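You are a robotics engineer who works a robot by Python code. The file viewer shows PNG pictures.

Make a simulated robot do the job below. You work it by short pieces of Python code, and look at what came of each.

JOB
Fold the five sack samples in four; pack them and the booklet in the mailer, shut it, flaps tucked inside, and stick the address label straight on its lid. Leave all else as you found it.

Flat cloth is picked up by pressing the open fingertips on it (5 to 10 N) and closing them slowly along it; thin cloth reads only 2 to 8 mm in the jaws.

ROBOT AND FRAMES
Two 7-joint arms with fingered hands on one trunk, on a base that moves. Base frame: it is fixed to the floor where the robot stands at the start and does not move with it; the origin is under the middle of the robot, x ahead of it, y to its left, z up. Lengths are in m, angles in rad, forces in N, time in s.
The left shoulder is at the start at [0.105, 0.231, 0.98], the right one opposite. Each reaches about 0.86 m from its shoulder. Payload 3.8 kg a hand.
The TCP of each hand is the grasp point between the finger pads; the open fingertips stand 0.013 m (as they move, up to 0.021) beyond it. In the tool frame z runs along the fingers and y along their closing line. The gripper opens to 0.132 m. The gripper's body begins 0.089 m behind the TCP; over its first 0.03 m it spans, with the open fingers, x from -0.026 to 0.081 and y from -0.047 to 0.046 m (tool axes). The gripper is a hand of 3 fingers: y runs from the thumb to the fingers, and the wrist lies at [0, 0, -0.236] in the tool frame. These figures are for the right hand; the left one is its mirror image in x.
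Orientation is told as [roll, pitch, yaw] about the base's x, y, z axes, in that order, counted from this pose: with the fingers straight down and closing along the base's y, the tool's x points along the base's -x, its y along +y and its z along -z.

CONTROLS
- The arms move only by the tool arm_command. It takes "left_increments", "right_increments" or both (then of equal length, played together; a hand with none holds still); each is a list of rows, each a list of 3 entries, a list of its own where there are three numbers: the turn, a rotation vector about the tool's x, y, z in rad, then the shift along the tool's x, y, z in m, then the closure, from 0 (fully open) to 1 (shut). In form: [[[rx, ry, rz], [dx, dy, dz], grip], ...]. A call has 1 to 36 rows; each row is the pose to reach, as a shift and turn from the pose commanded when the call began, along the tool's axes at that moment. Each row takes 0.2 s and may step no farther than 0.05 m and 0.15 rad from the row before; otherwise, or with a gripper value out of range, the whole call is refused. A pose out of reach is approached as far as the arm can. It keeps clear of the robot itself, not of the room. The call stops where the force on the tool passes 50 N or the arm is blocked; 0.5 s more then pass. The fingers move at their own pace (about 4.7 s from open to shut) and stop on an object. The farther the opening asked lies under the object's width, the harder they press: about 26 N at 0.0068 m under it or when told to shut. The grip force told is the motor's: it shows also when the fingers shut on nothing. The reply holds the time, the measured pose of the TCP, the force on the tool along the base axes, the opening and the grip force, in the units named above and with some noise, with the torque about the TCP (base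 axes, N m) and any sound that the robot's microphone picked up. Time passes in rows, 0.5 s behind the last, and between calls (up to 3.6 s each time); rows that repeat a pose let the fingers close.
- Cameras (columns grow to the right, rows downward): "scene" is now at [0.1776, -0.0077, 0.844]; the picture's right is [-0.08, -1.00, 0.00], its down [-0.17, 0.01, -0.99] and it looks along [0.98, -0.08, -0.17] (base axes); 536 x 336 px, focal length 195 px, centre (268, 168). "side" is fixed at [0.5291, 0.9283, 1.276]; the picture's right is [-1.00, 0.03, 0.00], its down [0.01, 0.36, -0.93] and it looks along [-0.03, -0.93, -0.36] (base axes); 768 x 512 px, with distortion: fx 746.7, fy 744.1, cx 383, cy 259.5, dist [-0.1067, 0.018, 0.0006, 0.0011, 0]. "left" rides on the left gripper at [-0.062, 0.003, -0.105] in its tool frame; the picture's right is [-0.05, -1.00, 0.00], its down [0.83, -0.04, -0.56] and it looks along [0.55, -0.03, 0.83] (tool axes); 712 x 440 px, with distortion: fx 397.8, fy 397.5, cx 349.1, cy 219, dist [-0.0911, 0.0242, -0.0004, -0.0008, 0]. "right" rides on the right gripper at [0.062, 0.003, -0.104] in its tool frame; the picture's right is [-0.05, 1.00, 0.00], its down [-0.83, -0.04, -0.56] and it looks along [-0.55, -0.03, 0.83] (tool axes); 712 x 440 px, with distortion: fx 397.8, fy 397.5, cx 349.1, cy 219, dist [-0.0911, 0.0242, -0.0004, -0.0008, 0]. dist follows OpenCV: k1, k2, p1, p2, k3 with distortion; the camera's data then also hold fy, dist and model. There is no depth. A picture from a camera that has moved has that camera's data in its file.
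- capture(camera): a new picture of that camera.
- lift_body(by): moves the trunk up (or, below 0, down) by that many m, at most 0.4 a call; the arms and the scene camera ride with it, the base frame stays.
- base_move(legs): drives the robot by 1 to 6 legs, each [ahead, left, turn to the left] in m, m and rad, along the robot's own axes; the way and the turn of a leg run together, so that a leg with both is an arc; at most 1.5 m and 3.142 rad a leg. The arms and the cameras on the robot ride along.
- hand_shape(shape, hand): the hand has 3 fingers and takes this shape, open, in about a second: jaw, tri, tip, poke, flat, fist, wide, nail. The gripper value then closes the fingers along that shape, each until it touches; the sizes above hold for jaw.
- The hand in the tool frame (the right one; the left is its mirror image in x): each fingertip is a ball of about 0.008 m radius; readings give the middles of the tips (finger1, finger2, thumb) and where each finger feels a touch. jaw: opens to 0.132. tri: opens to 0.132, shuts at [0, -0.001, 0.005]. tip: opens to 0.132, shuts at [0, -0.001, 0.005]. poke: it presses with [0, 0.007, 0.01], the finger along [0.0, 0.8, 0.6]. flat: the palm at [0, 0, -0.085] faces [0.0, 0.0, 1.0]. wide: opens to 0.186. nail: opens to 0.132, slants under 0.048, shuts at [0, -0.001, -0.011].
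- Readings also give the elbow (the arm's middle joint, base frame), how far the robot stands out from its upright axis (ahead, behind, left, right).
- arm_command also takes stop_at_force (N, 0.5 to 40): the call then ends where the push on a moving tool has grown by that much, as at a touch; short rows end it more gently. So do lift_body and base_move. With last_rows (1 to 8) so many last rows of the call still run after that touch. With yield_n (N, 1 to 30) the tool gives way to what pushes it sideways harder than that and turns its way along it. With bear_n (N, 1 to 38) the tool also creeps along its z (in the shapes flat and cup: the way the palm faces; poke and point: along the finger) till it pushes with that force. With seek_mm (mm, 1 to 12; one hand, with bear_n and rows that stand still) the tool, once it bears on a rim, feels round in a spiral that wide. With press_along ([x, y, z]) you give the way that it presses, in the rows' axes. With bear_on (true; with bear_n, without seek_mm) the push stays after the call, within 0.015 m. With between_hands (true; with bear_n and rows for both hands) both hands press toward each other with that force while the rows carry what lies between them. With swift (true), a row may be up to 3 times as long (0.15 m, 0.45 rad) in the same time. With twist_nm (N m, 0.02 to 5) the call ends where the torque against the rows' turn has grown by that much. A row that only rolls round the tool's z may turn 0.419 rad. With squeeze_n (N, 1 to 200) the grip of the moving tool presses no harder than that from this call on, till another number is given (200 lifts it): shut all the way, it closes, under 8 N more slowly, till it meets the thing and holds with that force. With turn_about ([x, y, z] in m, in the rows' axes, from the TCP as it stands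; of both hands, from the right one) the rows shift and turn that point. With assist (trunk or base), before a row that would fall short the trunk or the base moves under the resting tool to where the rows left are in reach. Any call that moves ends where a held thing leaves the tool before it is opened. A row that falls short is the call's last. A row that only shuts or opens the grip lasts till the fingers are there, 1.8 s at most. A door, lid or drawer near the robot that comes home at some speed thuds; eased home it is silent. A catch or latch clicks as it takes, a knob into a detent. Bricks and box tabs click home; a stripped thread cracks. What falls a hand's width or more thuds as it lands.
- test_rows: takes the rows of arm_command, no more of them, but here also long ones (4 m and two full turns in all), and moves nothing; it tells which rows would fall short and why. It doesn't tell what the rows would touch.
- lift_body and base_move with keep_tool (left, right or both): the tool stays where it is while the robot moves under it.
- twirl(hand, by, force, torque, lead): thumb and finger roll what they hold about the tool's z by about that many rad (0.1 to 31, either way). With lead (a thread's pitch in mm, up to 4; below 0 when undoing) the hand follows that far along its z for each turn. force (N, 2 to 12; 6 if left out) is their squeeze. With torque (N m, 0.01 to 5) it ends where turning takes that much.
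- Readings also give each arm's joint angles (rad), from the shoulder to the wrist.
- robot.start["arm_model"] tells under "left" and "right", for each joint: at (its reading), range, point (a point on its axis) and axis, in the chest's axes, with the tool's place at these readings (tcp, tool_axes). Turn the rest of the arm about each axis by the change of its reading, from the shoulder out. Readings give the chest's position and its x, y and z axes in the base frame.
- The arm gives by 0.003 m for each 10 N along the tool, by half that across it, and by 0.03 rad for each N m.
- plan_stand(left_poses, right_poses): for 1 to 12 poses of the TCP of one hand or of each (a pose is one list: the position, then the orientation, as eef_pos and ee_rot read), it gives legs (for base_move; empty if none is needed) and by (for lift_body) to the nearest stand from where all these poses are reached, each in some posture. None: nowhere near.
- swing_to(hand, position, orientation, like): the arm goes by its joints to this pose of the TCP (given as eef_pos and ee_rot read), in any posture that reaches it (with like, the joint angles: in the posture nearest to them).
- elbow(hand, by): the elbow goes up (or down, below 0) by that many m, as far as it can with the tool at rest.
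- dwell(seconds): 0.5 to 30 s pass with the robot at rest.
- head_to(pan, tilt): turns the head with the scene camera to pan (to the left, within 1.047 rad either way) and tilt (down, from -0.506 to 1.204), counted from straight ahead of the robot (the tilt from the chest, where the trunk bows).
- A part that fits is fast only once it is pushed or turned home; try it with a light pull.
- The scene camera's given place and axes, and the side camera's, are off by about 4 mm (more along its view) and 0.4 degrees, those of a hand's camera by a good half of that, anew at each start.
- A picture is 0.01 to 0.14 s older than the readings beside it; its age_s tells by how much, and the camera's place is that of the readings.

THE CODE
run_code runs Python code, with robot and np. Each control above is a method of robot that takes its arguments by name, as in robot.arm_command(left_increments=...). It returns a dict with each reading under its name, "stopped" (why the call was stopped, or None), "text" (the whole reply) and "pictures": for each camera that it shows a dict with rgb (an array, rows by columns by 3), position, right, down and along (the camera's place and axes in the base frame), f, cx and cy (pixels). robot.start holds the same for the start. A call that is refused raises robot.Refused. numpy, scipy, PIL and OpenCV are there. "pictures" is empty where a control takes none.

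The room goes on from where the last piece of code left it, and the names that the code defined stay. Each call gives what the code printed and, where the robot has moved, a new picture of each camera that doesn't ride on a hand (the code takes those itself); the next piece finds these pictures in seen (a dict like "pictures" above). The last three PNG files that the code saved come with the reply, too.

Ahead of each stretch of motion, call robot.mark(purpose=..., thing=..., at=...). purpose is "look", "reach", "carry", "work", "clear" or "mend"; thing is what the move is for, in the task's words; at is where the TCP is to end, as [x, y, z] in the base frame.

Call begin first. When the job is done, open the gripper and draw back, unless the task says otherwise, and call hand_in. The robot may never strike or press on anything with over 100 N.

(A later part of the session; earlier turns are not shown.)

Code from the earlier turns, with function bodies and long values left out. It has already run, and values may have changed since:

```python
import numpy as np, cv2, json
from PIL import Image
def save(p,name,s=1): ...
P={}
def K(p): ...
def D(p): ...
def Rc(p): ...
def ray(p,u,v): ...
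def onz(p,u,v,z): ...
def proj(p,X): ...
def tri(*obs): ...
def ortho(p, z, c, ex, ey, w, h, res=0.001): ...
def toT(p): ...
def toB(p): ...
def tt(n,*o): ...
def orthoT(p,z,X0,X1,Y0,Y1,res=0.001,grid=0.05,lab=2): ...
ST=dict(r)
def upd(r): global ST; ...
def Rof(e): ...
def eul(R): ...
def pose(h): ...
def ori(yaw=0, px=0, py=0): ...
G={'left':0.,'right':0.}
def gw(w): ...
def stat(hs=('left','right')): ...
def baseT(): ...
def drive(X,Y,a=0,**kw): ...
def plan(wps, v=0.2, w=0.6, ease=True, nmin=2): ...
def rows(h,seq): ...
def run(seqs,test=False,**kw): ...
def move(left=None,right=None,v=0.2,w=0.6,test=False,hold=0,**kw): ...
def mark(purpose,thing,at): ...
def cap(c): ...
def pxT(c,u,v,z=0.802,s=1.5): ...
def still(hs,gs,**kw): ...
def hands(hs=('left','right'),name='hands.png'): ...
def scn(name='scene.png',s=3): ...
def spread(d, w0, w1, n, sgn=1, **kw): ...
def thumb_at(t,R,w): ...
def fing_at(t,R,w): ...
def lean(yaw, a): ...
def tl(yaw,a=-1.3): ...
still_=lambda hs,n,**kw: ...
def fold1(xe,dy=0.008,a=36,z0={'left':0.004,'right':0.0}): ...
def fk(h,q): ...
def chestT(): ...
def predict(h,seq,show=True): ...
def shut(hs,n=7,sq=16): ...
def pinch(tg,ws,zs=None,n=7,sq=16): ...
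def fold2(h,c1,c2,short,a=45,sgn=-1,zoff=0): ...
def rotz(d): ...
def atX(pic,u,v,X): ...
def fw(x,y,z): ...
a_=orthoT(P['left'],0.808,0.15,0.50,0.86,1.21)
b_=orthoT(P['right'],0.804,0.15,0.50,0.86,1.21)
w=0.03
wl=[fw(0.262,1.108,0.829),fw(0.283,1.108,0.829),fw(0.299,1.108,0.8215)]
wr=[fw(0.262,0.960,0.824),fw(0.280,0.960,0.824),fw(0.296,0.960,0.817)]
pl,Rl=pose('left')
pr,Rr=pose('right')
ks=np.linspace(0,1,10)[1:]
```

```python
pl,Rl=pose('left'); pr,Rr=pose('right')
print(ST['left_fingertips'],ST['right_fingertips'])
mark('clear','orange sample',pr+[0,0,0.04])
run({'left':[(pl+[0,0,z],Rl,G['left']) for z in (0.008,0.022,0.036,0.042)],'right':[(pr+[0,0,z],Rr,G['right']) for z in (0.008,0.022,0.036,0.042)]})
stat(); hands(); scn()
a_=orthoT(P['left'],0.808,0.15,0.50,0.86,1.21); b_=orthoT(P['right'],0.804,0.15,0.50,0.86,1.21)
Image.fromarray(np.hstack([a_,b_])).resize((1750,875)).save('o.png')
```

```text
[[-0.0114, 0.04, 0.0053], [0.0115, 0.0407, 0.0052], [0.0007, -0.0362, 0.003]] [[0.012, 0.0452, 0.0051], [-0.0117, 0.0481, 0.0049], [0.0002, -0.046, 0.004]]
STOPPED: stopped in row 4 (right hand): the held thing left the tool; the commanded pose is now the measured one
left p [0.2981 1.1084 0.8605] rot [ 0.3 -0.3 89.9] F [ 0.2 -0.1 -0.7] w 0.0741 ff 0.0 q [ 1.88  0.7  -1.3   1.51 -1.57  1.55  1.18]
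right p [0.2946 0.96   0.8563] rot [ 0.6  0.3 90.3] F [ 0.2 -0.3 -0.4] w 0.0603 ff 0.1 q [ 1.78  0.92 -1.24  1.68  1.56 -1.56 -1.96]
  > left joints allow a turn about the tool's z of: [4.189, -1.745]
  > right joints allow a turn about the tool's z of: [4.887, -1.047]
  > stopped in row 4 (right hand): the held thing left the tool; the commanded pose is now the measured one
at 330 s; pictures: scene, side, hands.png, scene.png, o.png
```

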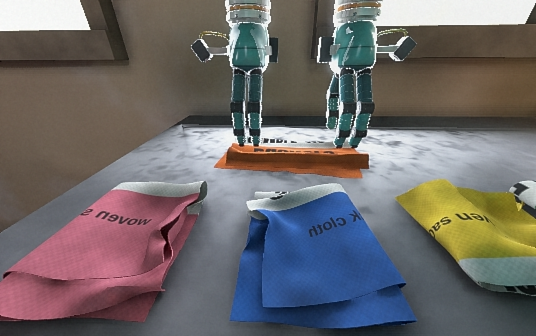

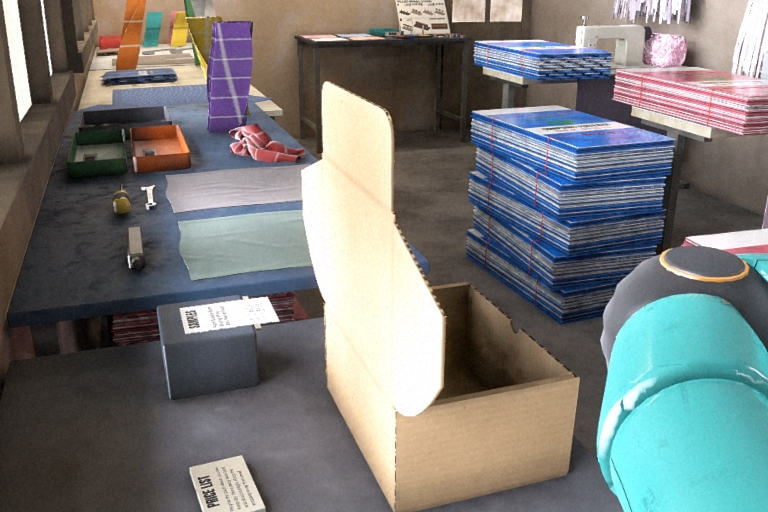

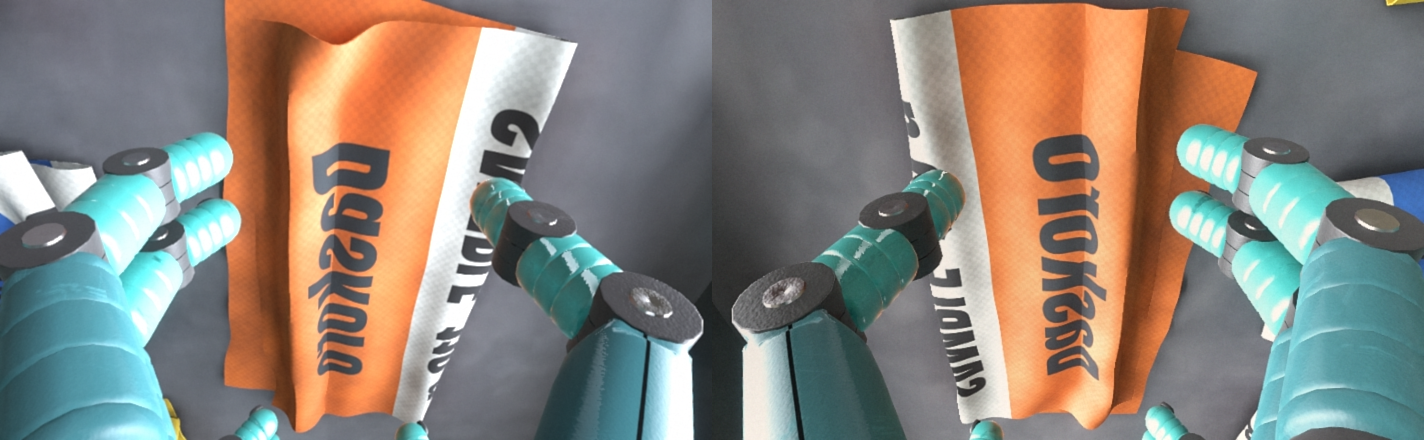

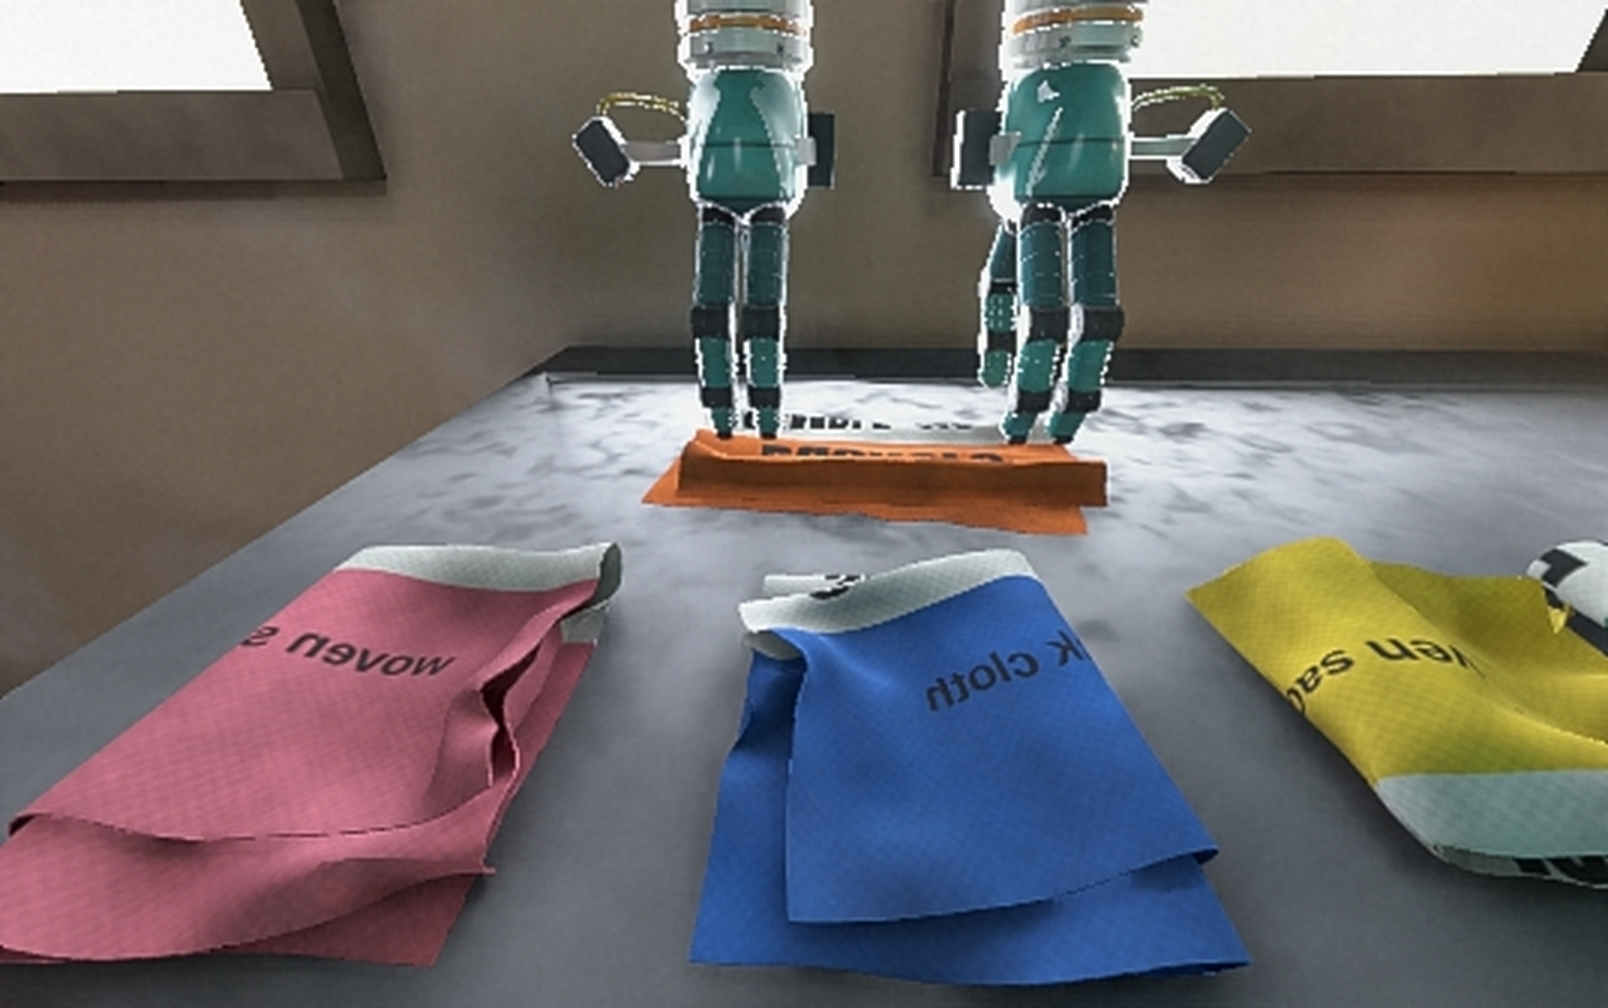

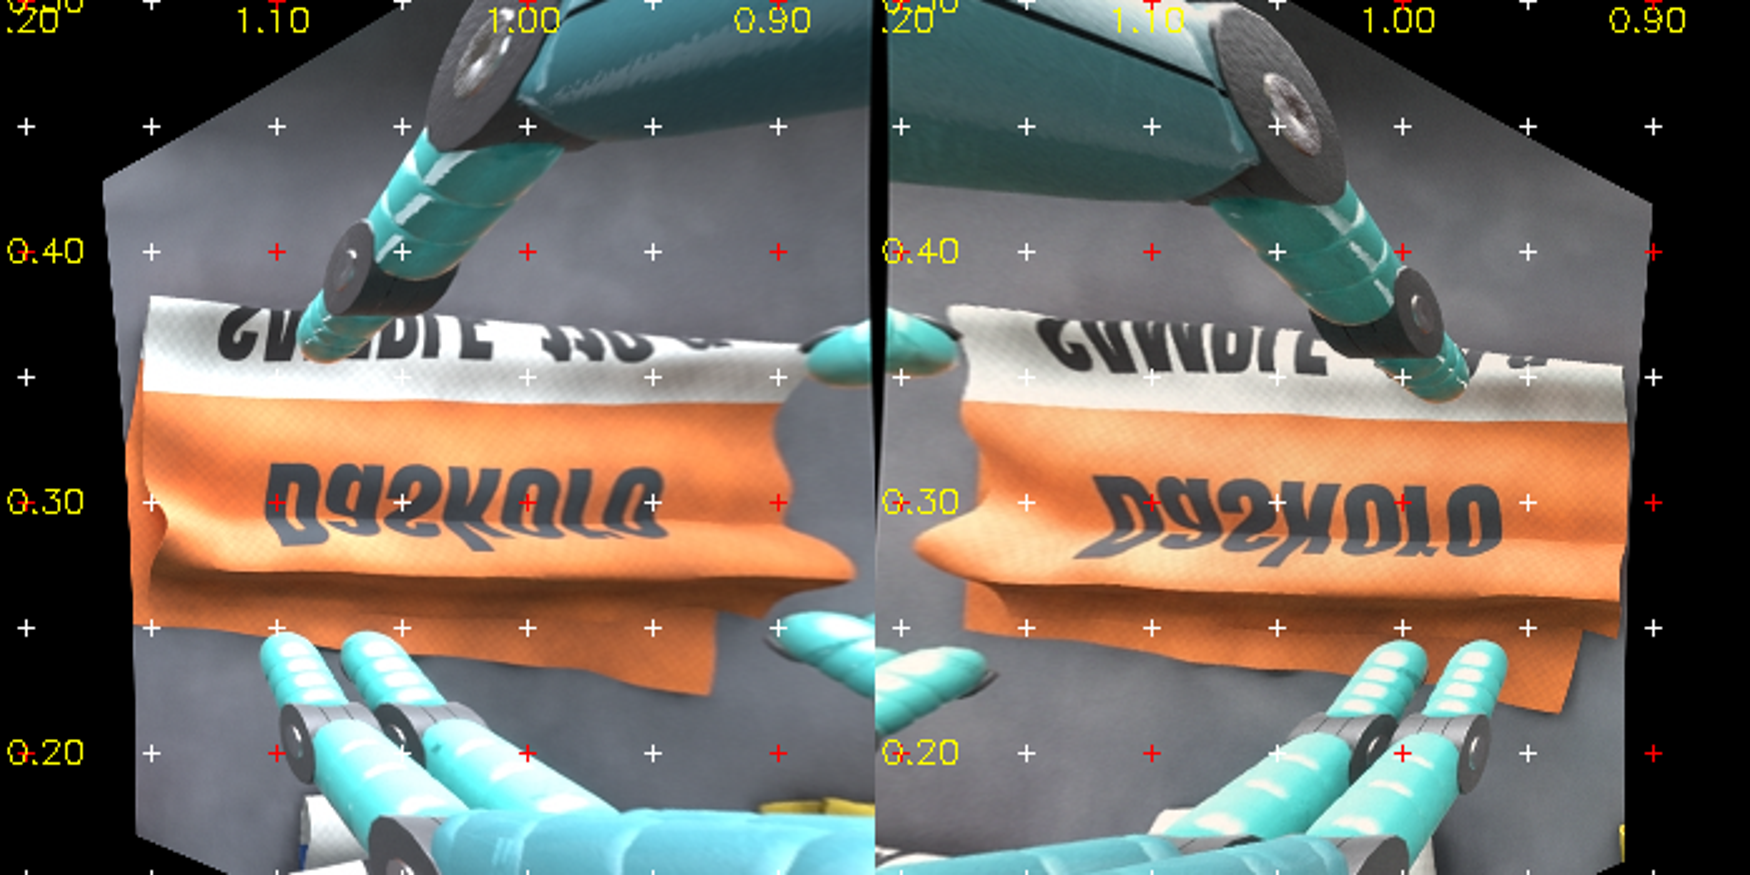

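```python
G['right']=gw(0.0635); G['left']=gw(0.076)
Rk=tl(87,-0.5)
mark('work','orange sample',[0.306,0.965,0.818])
move(left=[([0.318,1.112,0.84],Rk,None),([0.318,1.112,0.8245],Rk,None)],right=[([0.304,0.962,0.836],Rk,None),([0.304,0.962,0.820],Rk,None)],v=0.05)
still_(['left','right'],4,bear_n=7); stat(); hands(); scn()
```

```text
left p [0.3181 1.1117 0.8205] rot [ 0.7 -0.2 87.1] F [ 0.9  0.8 10. ] w 0.0753 ff 0.1 q [ 1.83  0.65 -1.33  1.39 -1.61  1.5   1.04]
right p [0.304  0.9623 0.8172] rot [ 0.8 -0.2 87.1] F [ 0.6 -1.   9.5] w 0.0633 ff 0.1 q [ 1.72  0.88 -1.26  1.62  1.5  -1.5  -1.94]
  > left joints allow a turn about the tool's z of: [4.014, -1.92]
  > right joints allow a turn about the tool's z of: [4.887, -1.047]
at 333 s; pictures: scene, side, hands.png, scene.png
```

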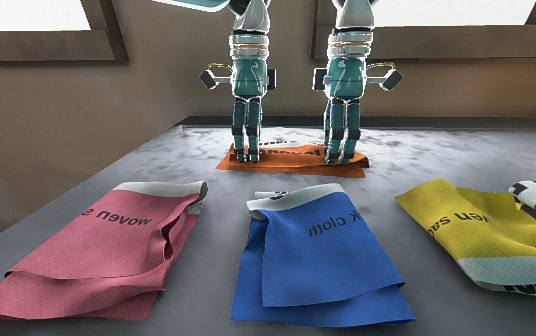

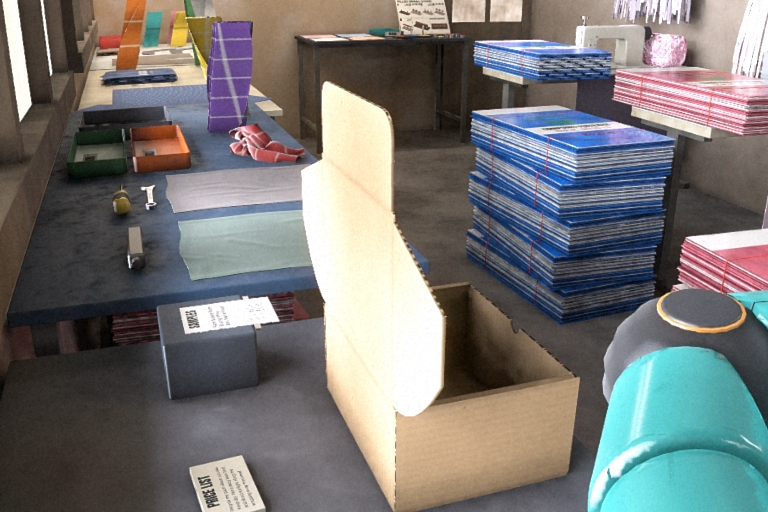

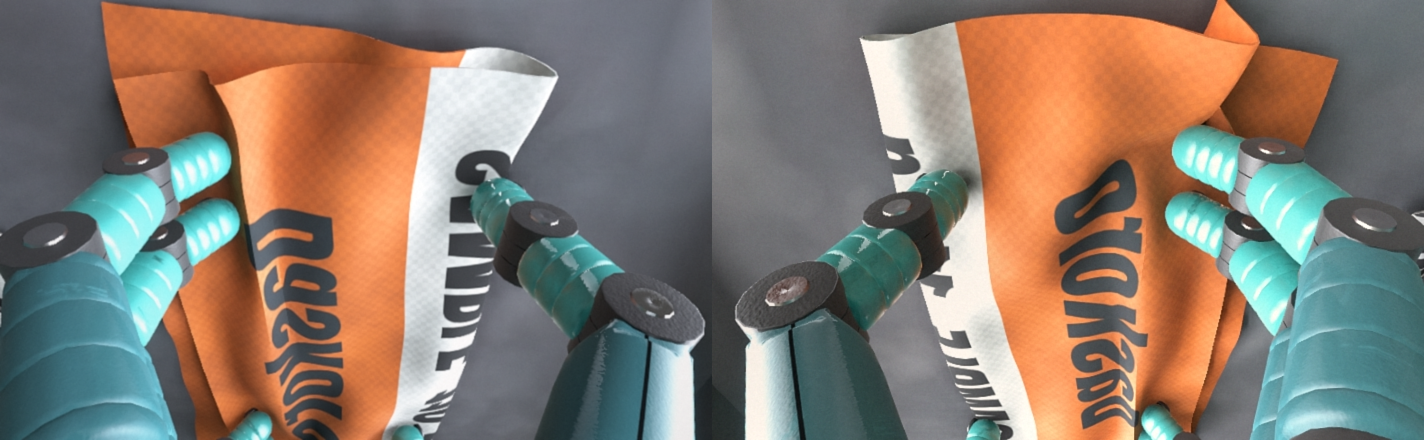

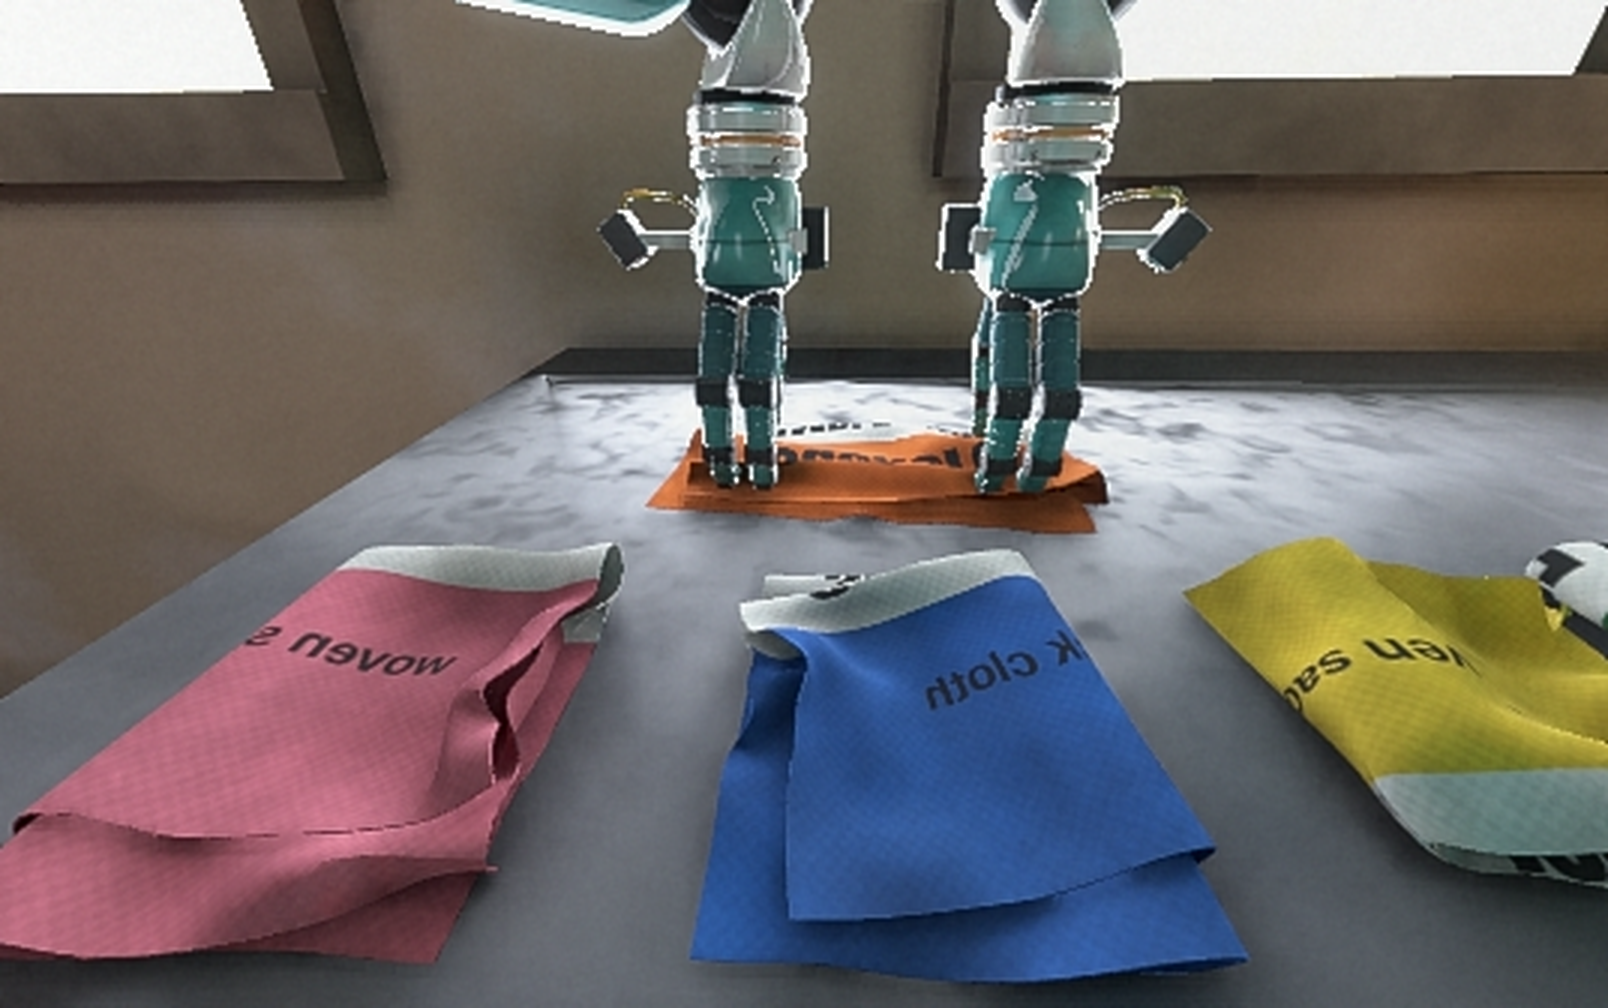

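```python
pl,Rl=pose('left'); pr,Rr=pose('right'); g=gw(0.04)
wl=[(pl+[0,0.003,0.04],Rl,None),([0.29,1.22,0.905],lean(90,0),g),([0.27,1.285,0.91],lean(90,0),g)]
wr=[(pr+[0,0.003,0.04],Rr,None),([0.305,1.03,0.885],lean(42,0),g),([0.30,1.115,0.868],tl(-5,-0.4),g)]
s=plan({'left':wl,'right':wr},v=0.2,w=0.7)
mark('reach','orange sample',wr[-1][0])
run(s); stat(); hands(); scn()
a_=orthoT(P['left'],0.808,0.15,0.50,0.88,1.23); b_=orthoT(P['right'],0.804,0.15,0.50,0.88,1.23)
Image.fromarray(np.hstack([a_,b_])).resize((1750,875)).save('o.png')
```

```text
left p [0.2697 1.2853 0.9046] rot [-0.4  0.2 90. ] F [ 0.2 -0.3 -0.7] w 0.0402 ff 0.0 q [ 1.78  1.23 -1.19  1.83 -1.48  1.58  0.98]
right p [0.2996 1.1152 0.8631] rot [ 0.1 -0.3 -5. ] F [ 0.3 -0.2  0. ] w 0.0393 ff 0.0 q [ 1.91  0.49 -1.24  1.33  1.51 -1.59 -0.2 ]
  > left joints allow a turn about the tool's z of: [3.84, -1.92]
  > right joints allow a turn about the tool's z of: [3.142, -2.793]
at 336 s; pictures: scene, side, hands.png, scene.png, o.png
```

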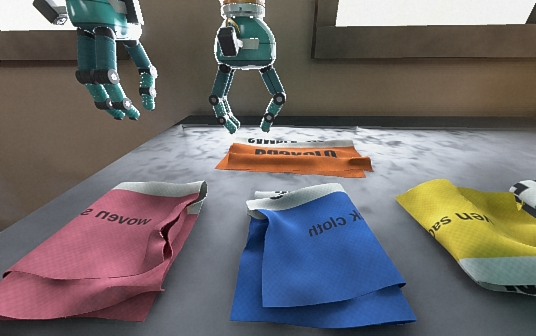

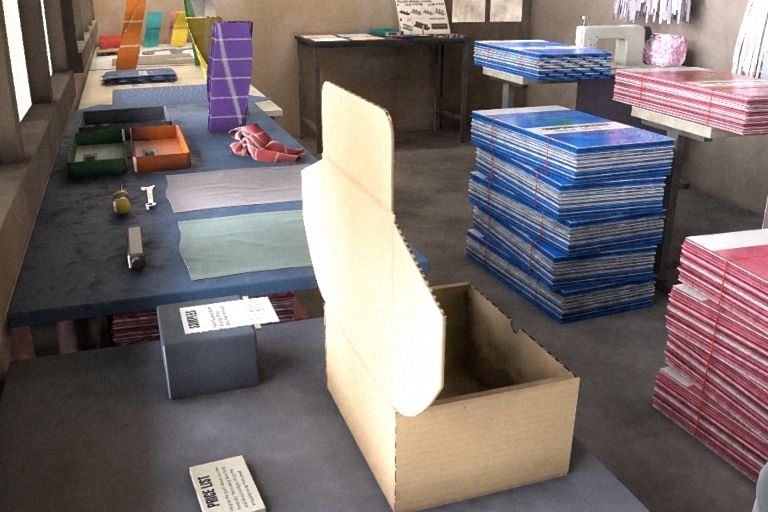

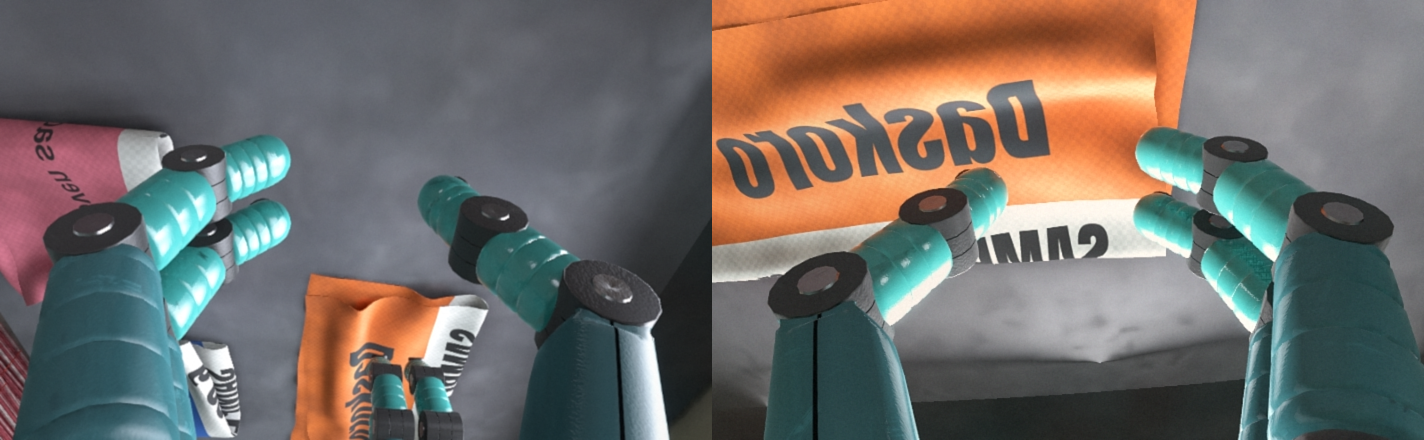

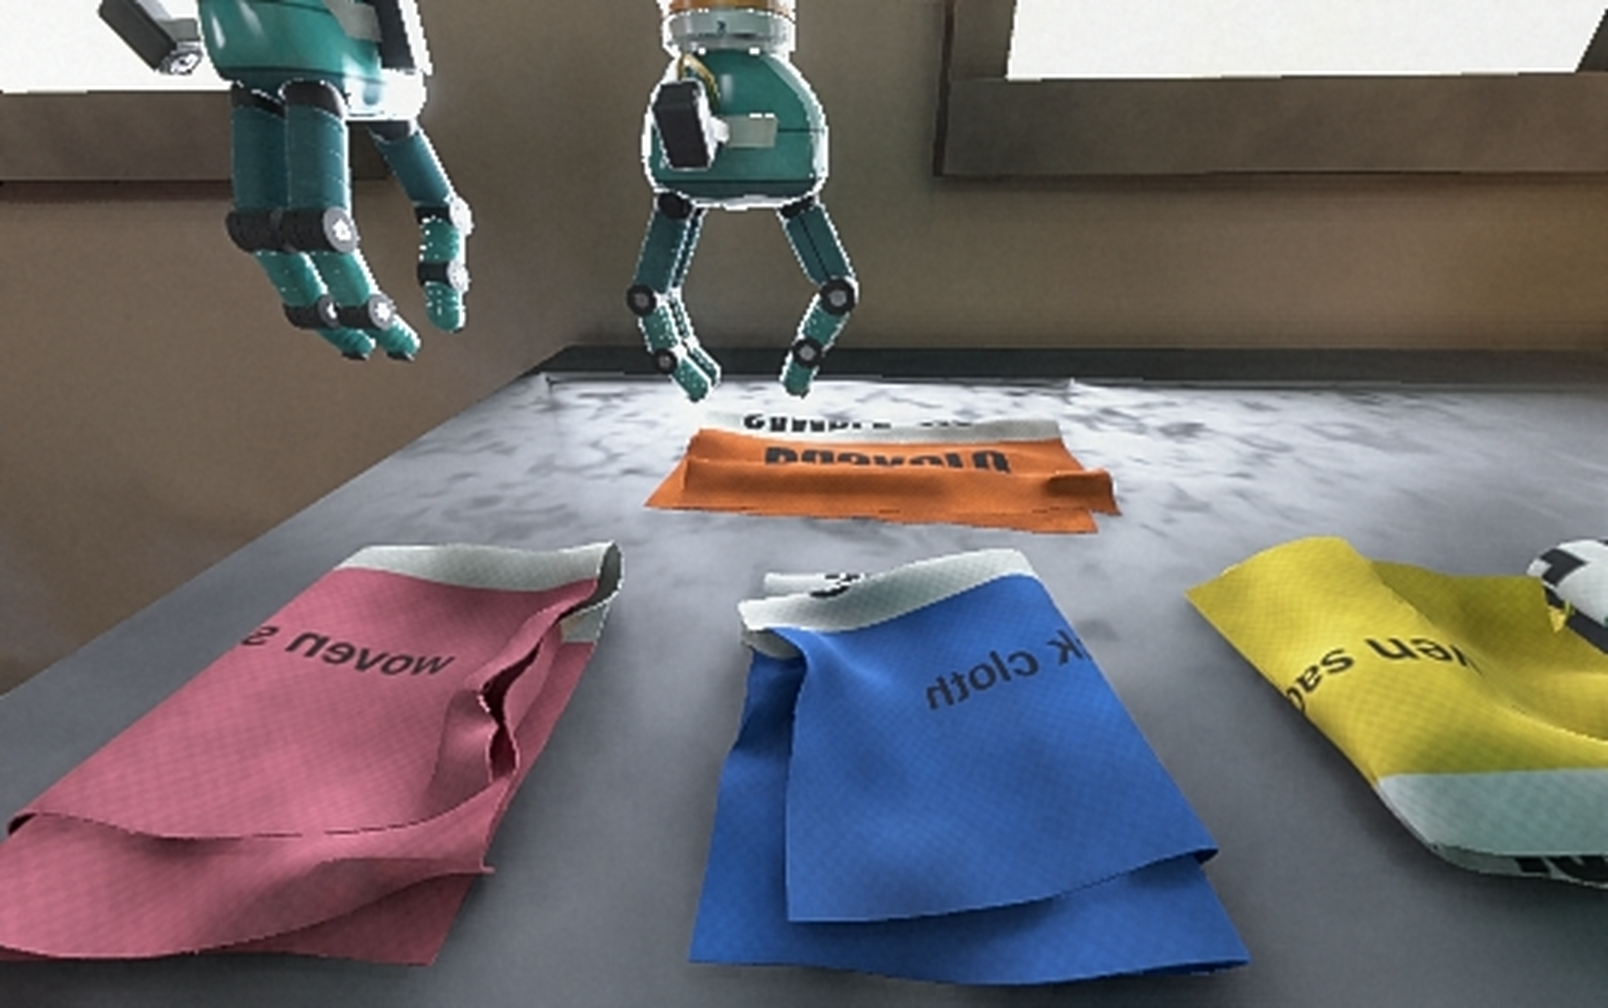

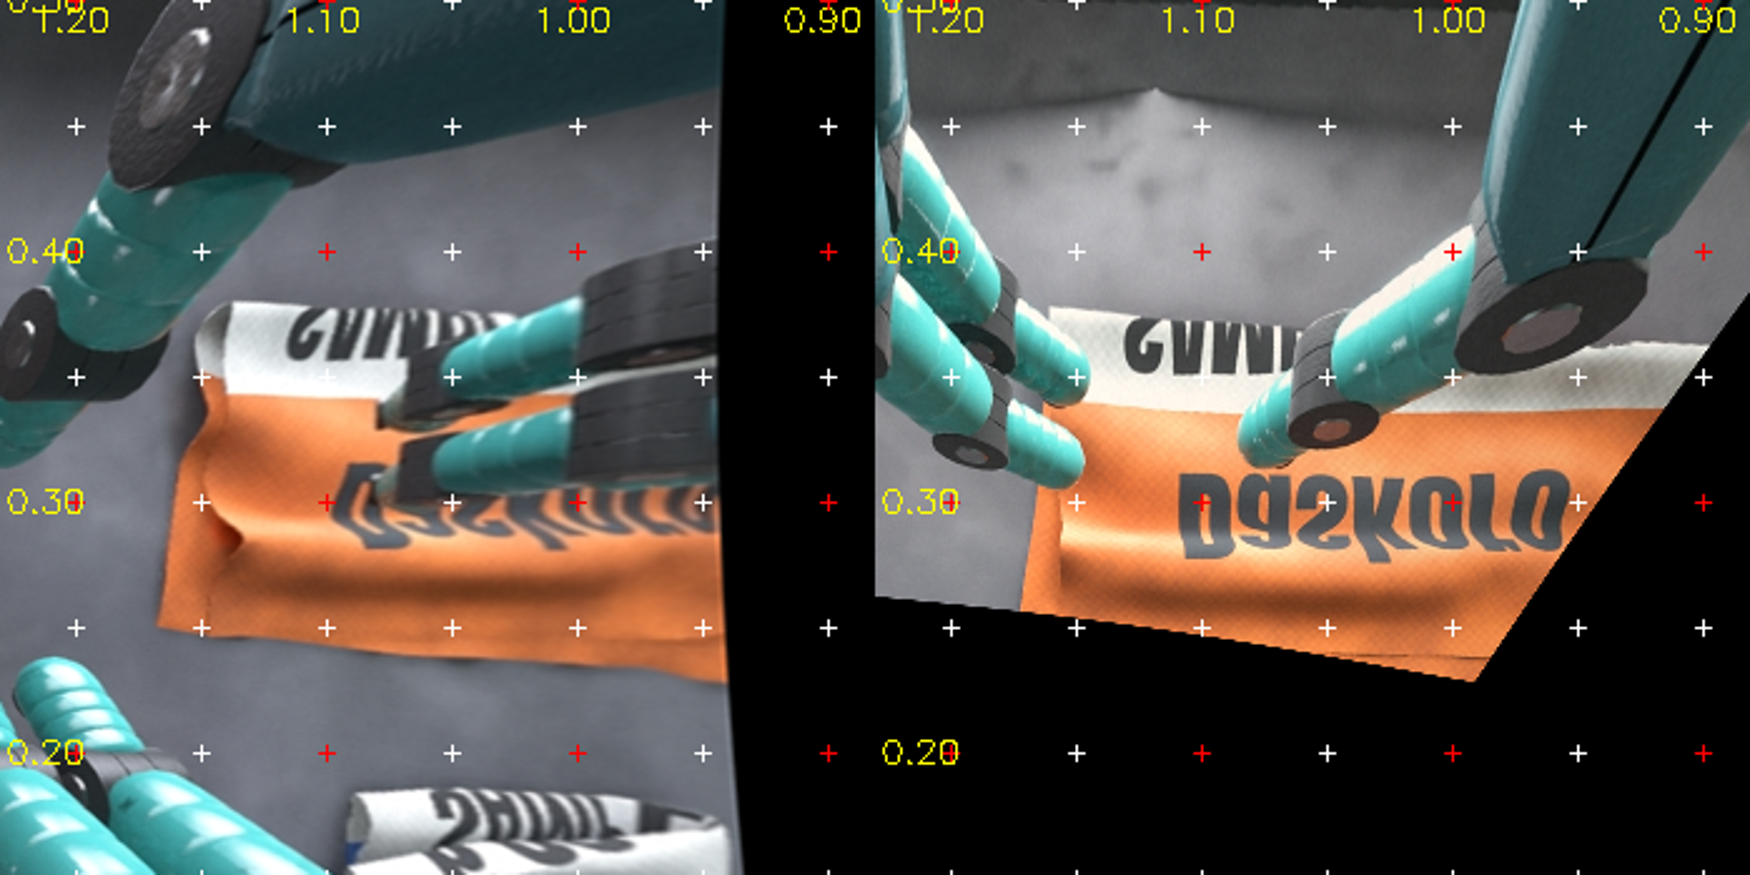

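```python
Rr=tl(-7,-0.4); pr=fing_at([0.292,1.1615,0.812],Rr,0.04); print(pr)
mark('reach','orange sample',pr)
move(right=[([pr[0],pr[1]+0.003,0.835],Rr,gw(0.04))],v=0.08)
r=pinch({'right':(pr[:2],Rr)},{'right':0.04},n=9); hands(); scn()
```

```text
[0.2886 1.1337 0.8168]
right p [0.2882 1.134  0.8167] rot [ 0.2  0.2 -6.8] F [-0.4 -0.4 10. ] w 0.0408 ff 0.1 q [ 1.84  0.42 -1.28  1.29  1.46 -1.54 -0.15]
  > right joints allow a turn about the tool's z of: [3.142, -2.793]
right p [0.2888 1.1348 0.8148] rot [ 0.6  0.  -6.7] F [-0.2  0.2 11. ] w 0.0069 ff 15.5 q [ 1.84  0.42 -1.27  1.3   1.45 -1.53 -0.15]
  > right joints allow a turn about the tool's z of: [3.142, -2.793]
[[0.0122, 0.0072, 0.0032], [-0.0119, 0.0087, 0.0041], [-0.0003, -0.006, 0.0011]]
at 344 s; pictures: scene, side, hands.png, scene.png
```

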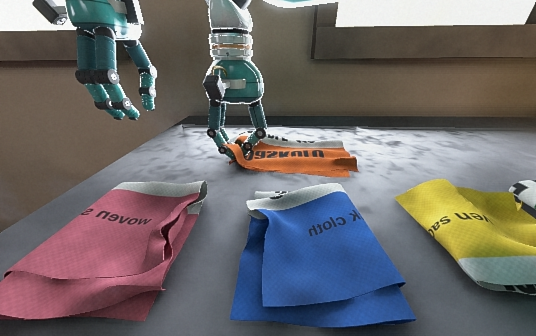

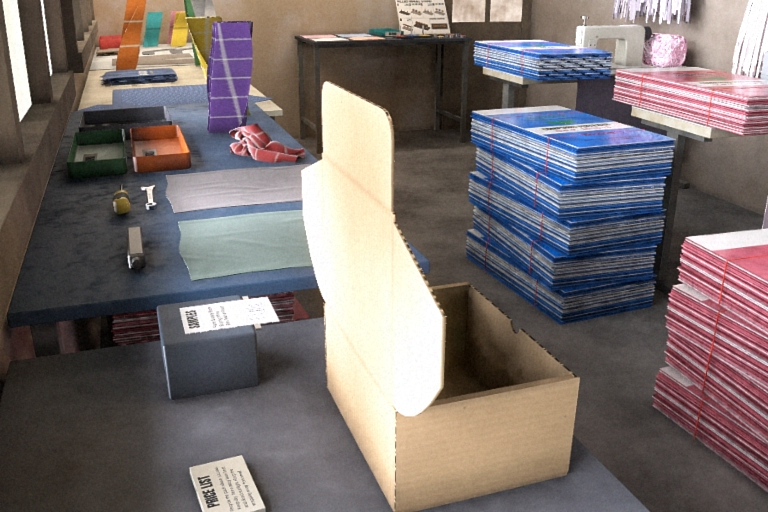

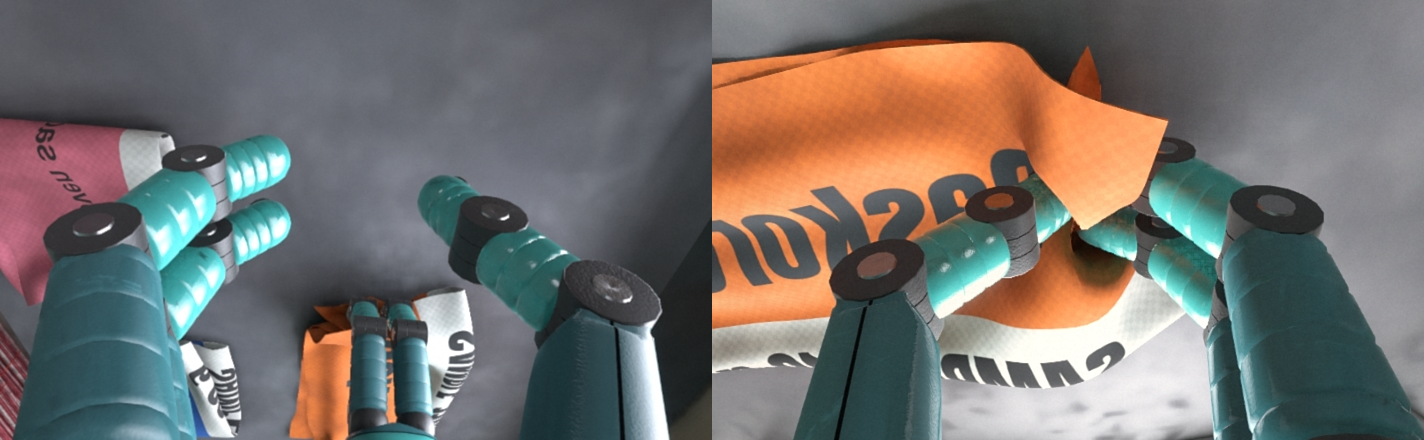

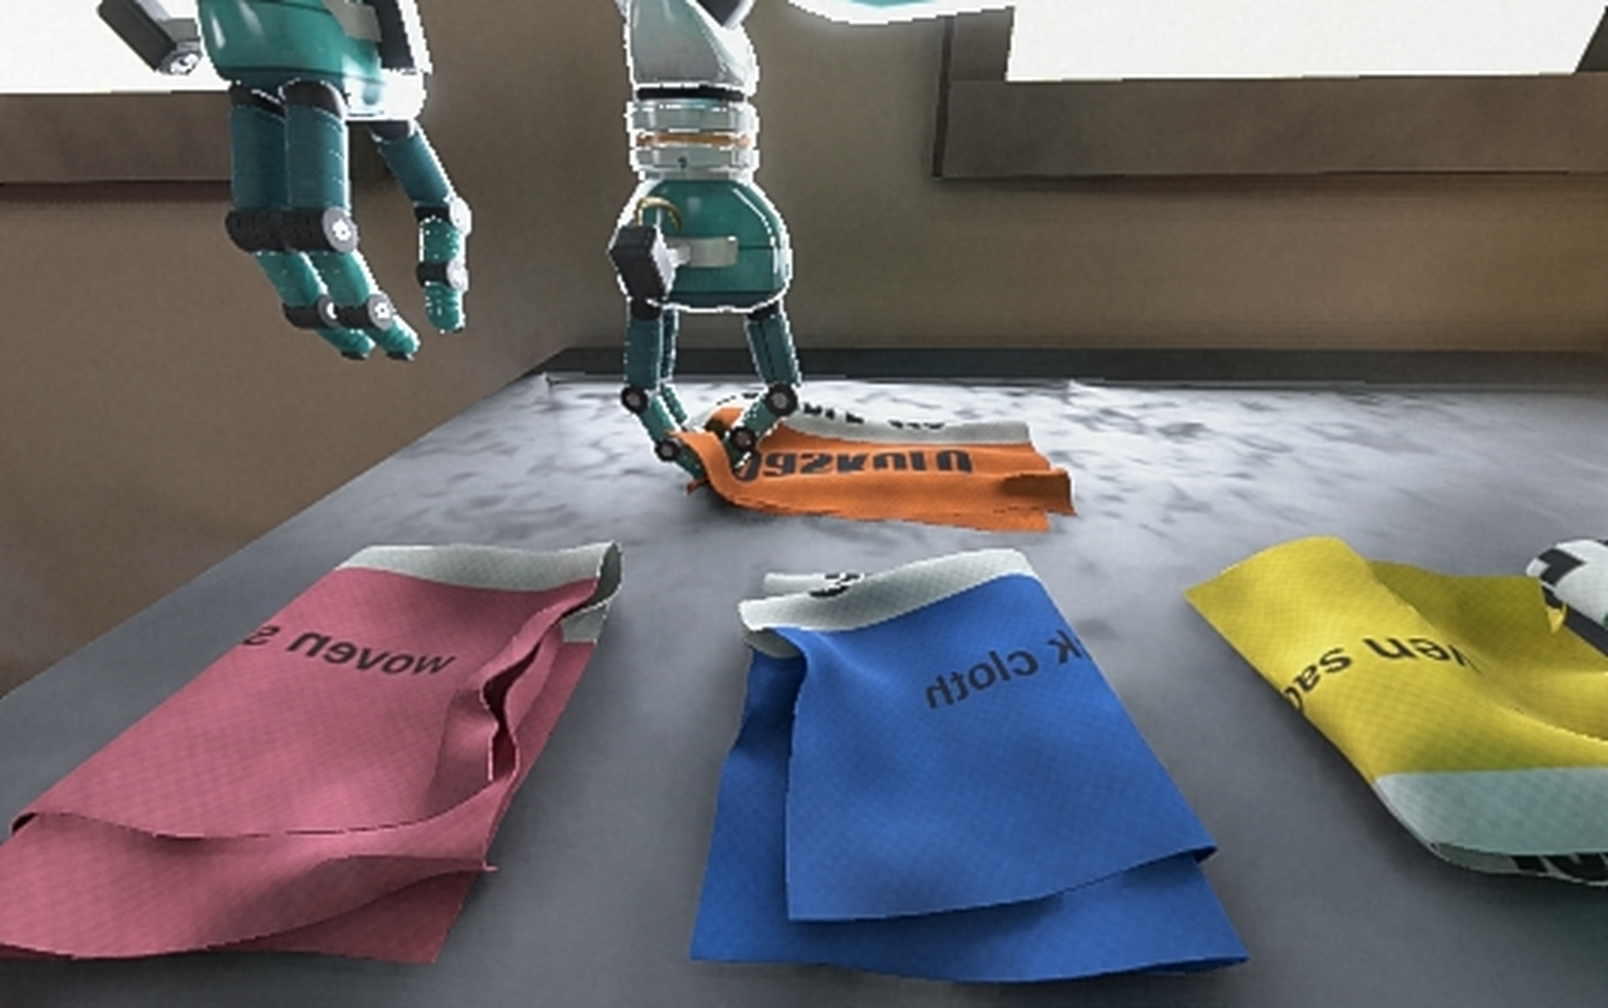

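```python
print(pxT('scene',1075,513,0.805,3),pxT('scene',1048,530,0.804,3),pxT('scene',1030,442,0.808,3))
c1=np.array([0.228,0.945,0.806]); c2=np.array([0.358,0.933,0.806])
p,R=pose('right')
end=np.array([0.274,0.977])
pth=[(0.08,0.848,0.11),(0.36,0.886,0.4),(0.72,0.884,0.75),(1.0,0.848,1)]
wp=[(np.r_[p[:2]+f*(end-p[:2]),z],lean(-7+2*k,-45*k),1) for f,z,k in pth]
mark('work','orange sample',wp[-1][0])
move(right=wp[:2],v=0.1); stat(['right']); hands(); scn()
```

```text
[0.2382 0.9305 0.805 ] [0.2216 0.9497 0.804 ] [0.3291 0.9276 0.808 ]
right p [0.2831 1.0775 0.8817] rot [17.6  0.2 -6.5] F [ 0.4  1.  -0.2] w 0.0057 ff 15.7 q [ 1.72  0.79 -1.07  1.71  1.52 -1.41 -0.15]
  > right joints allow a turn about the tool's z of: [3.142, -2.793]
at 346 s; pictures: scene, side, hands.png, scene.png
```

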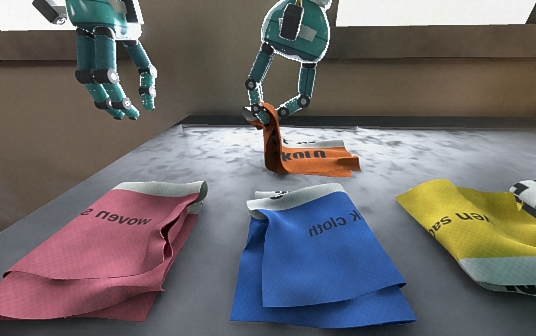

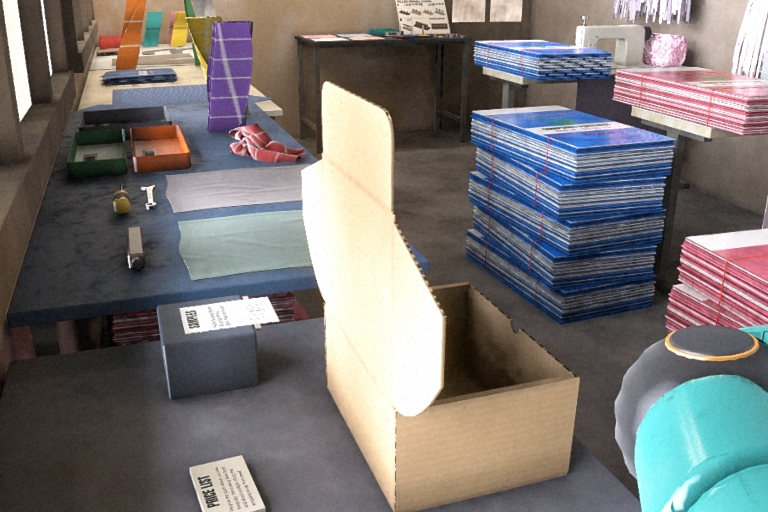

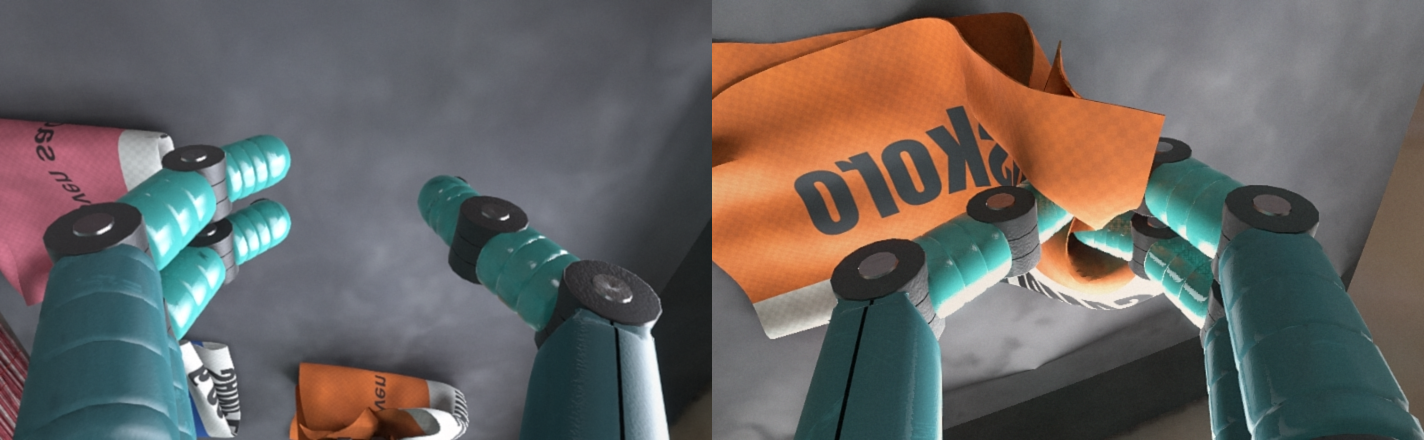

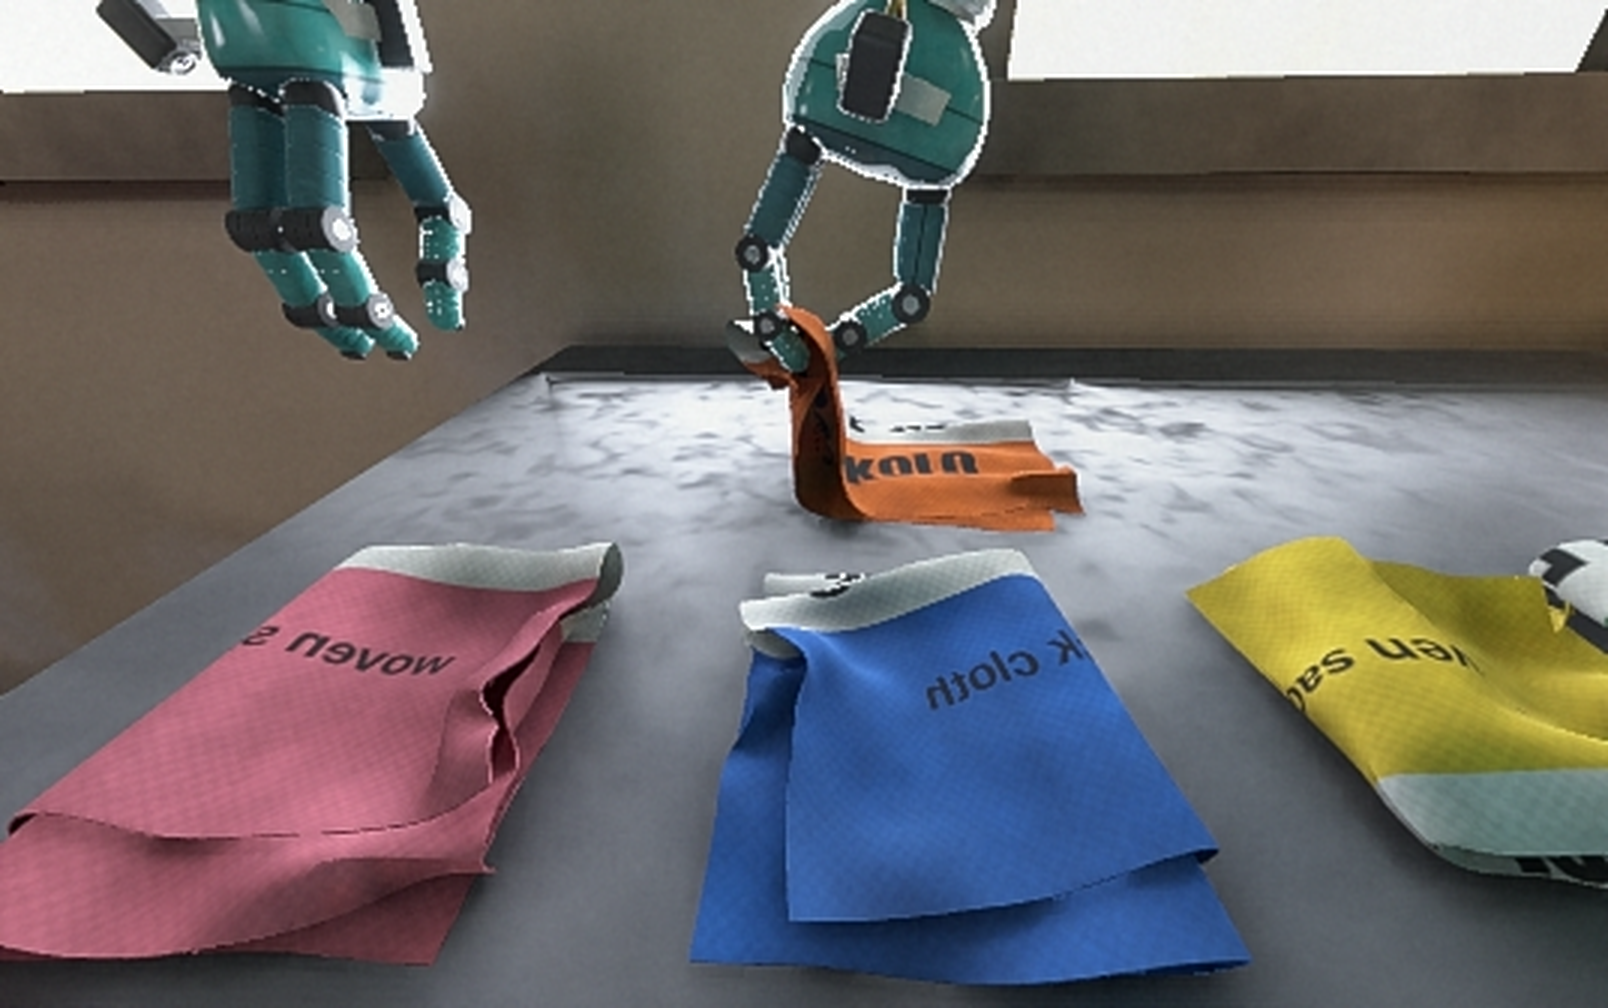

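```python
s=plan({'right':wp[2:]},v=0.09); _=predict('right',s['right'])
mark('work','orange sample',wp[-1][0])
run(s); stat(['right']); hands(['right'],name='h1.png')
p,R=pose('right'); g=gw(0.035)
mark('clear','orange sample',p+[0,-0.04,0.035])
run({'right':[(p+[0,-0.001,-0.005],R,1),(p+[0,-0.002,-0.008],R,1),(p+[0,-0.002,-0.008],R,g)]})
move(right=[(p+[-0.003,-0.03,-0.009],R,g),(p+[-0.005,-0.05,-0.003],lean(-5,-36),g),(p+[0,-0.03,0.04],lean(-5,-15),g)],v=0.07); stat(['right']); hands(); scn()
b_=orthoT(P['right'],0.806,0.17,0.42,0.88,1.13,res=0.0004); Image.fromarray(b_).save('o.png')
```

```text
[ 1.68  0.83 -1.04  1.74  1.53 -1.37 -0.17] elb [0.163 0.714 1.065] wr [0.274 0.989 1.105] 0.0
[ 1.46  1.05 -0.9   1.89  1.62 -1.16 -0.36] elb [0.117 0.634 1.042] wr [0.266 0.89  1.08 ] 0.0
[ 1.22  1.16 -0.8   1.9   1.75 -0.97 -0.62] elb [0.071 0.59  1.018] wr [0.26  0.821 1.027] 0.0
[ 1.18  1.17 -0.78  1.89  1.77 -0.95 -0.68] elb [0.063 0.585 1.012] wr [0.259 0.811 1.015] 0.0
right p [0.2743 0.9773 0.848 ] rot [45.2 -0.1 -5.1] F [0.6 2.4 0.3] w 0.0054 ff 16.1 q [ 1.18  1.18 -0.79  1.89  1.78 -0.94 -0.68]
  > right joints allow a turn about the tool's z of: [3.84, -2.269]
right p [0.2736 0.9474 0.888 ] rot [14.8  0.2 -4.9] F [ 0.4  0.7 -0.5] w 0.0357 ff 0.0 q [ 1.58  1.11 -0.96  1.88  1.62 -1.46 -0.34]
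  > right joints allow a turn about the tool's z of: [3.316, -2.618]
at 352 s; pictures: scene, side, hands.png, scene.png, o.png
```

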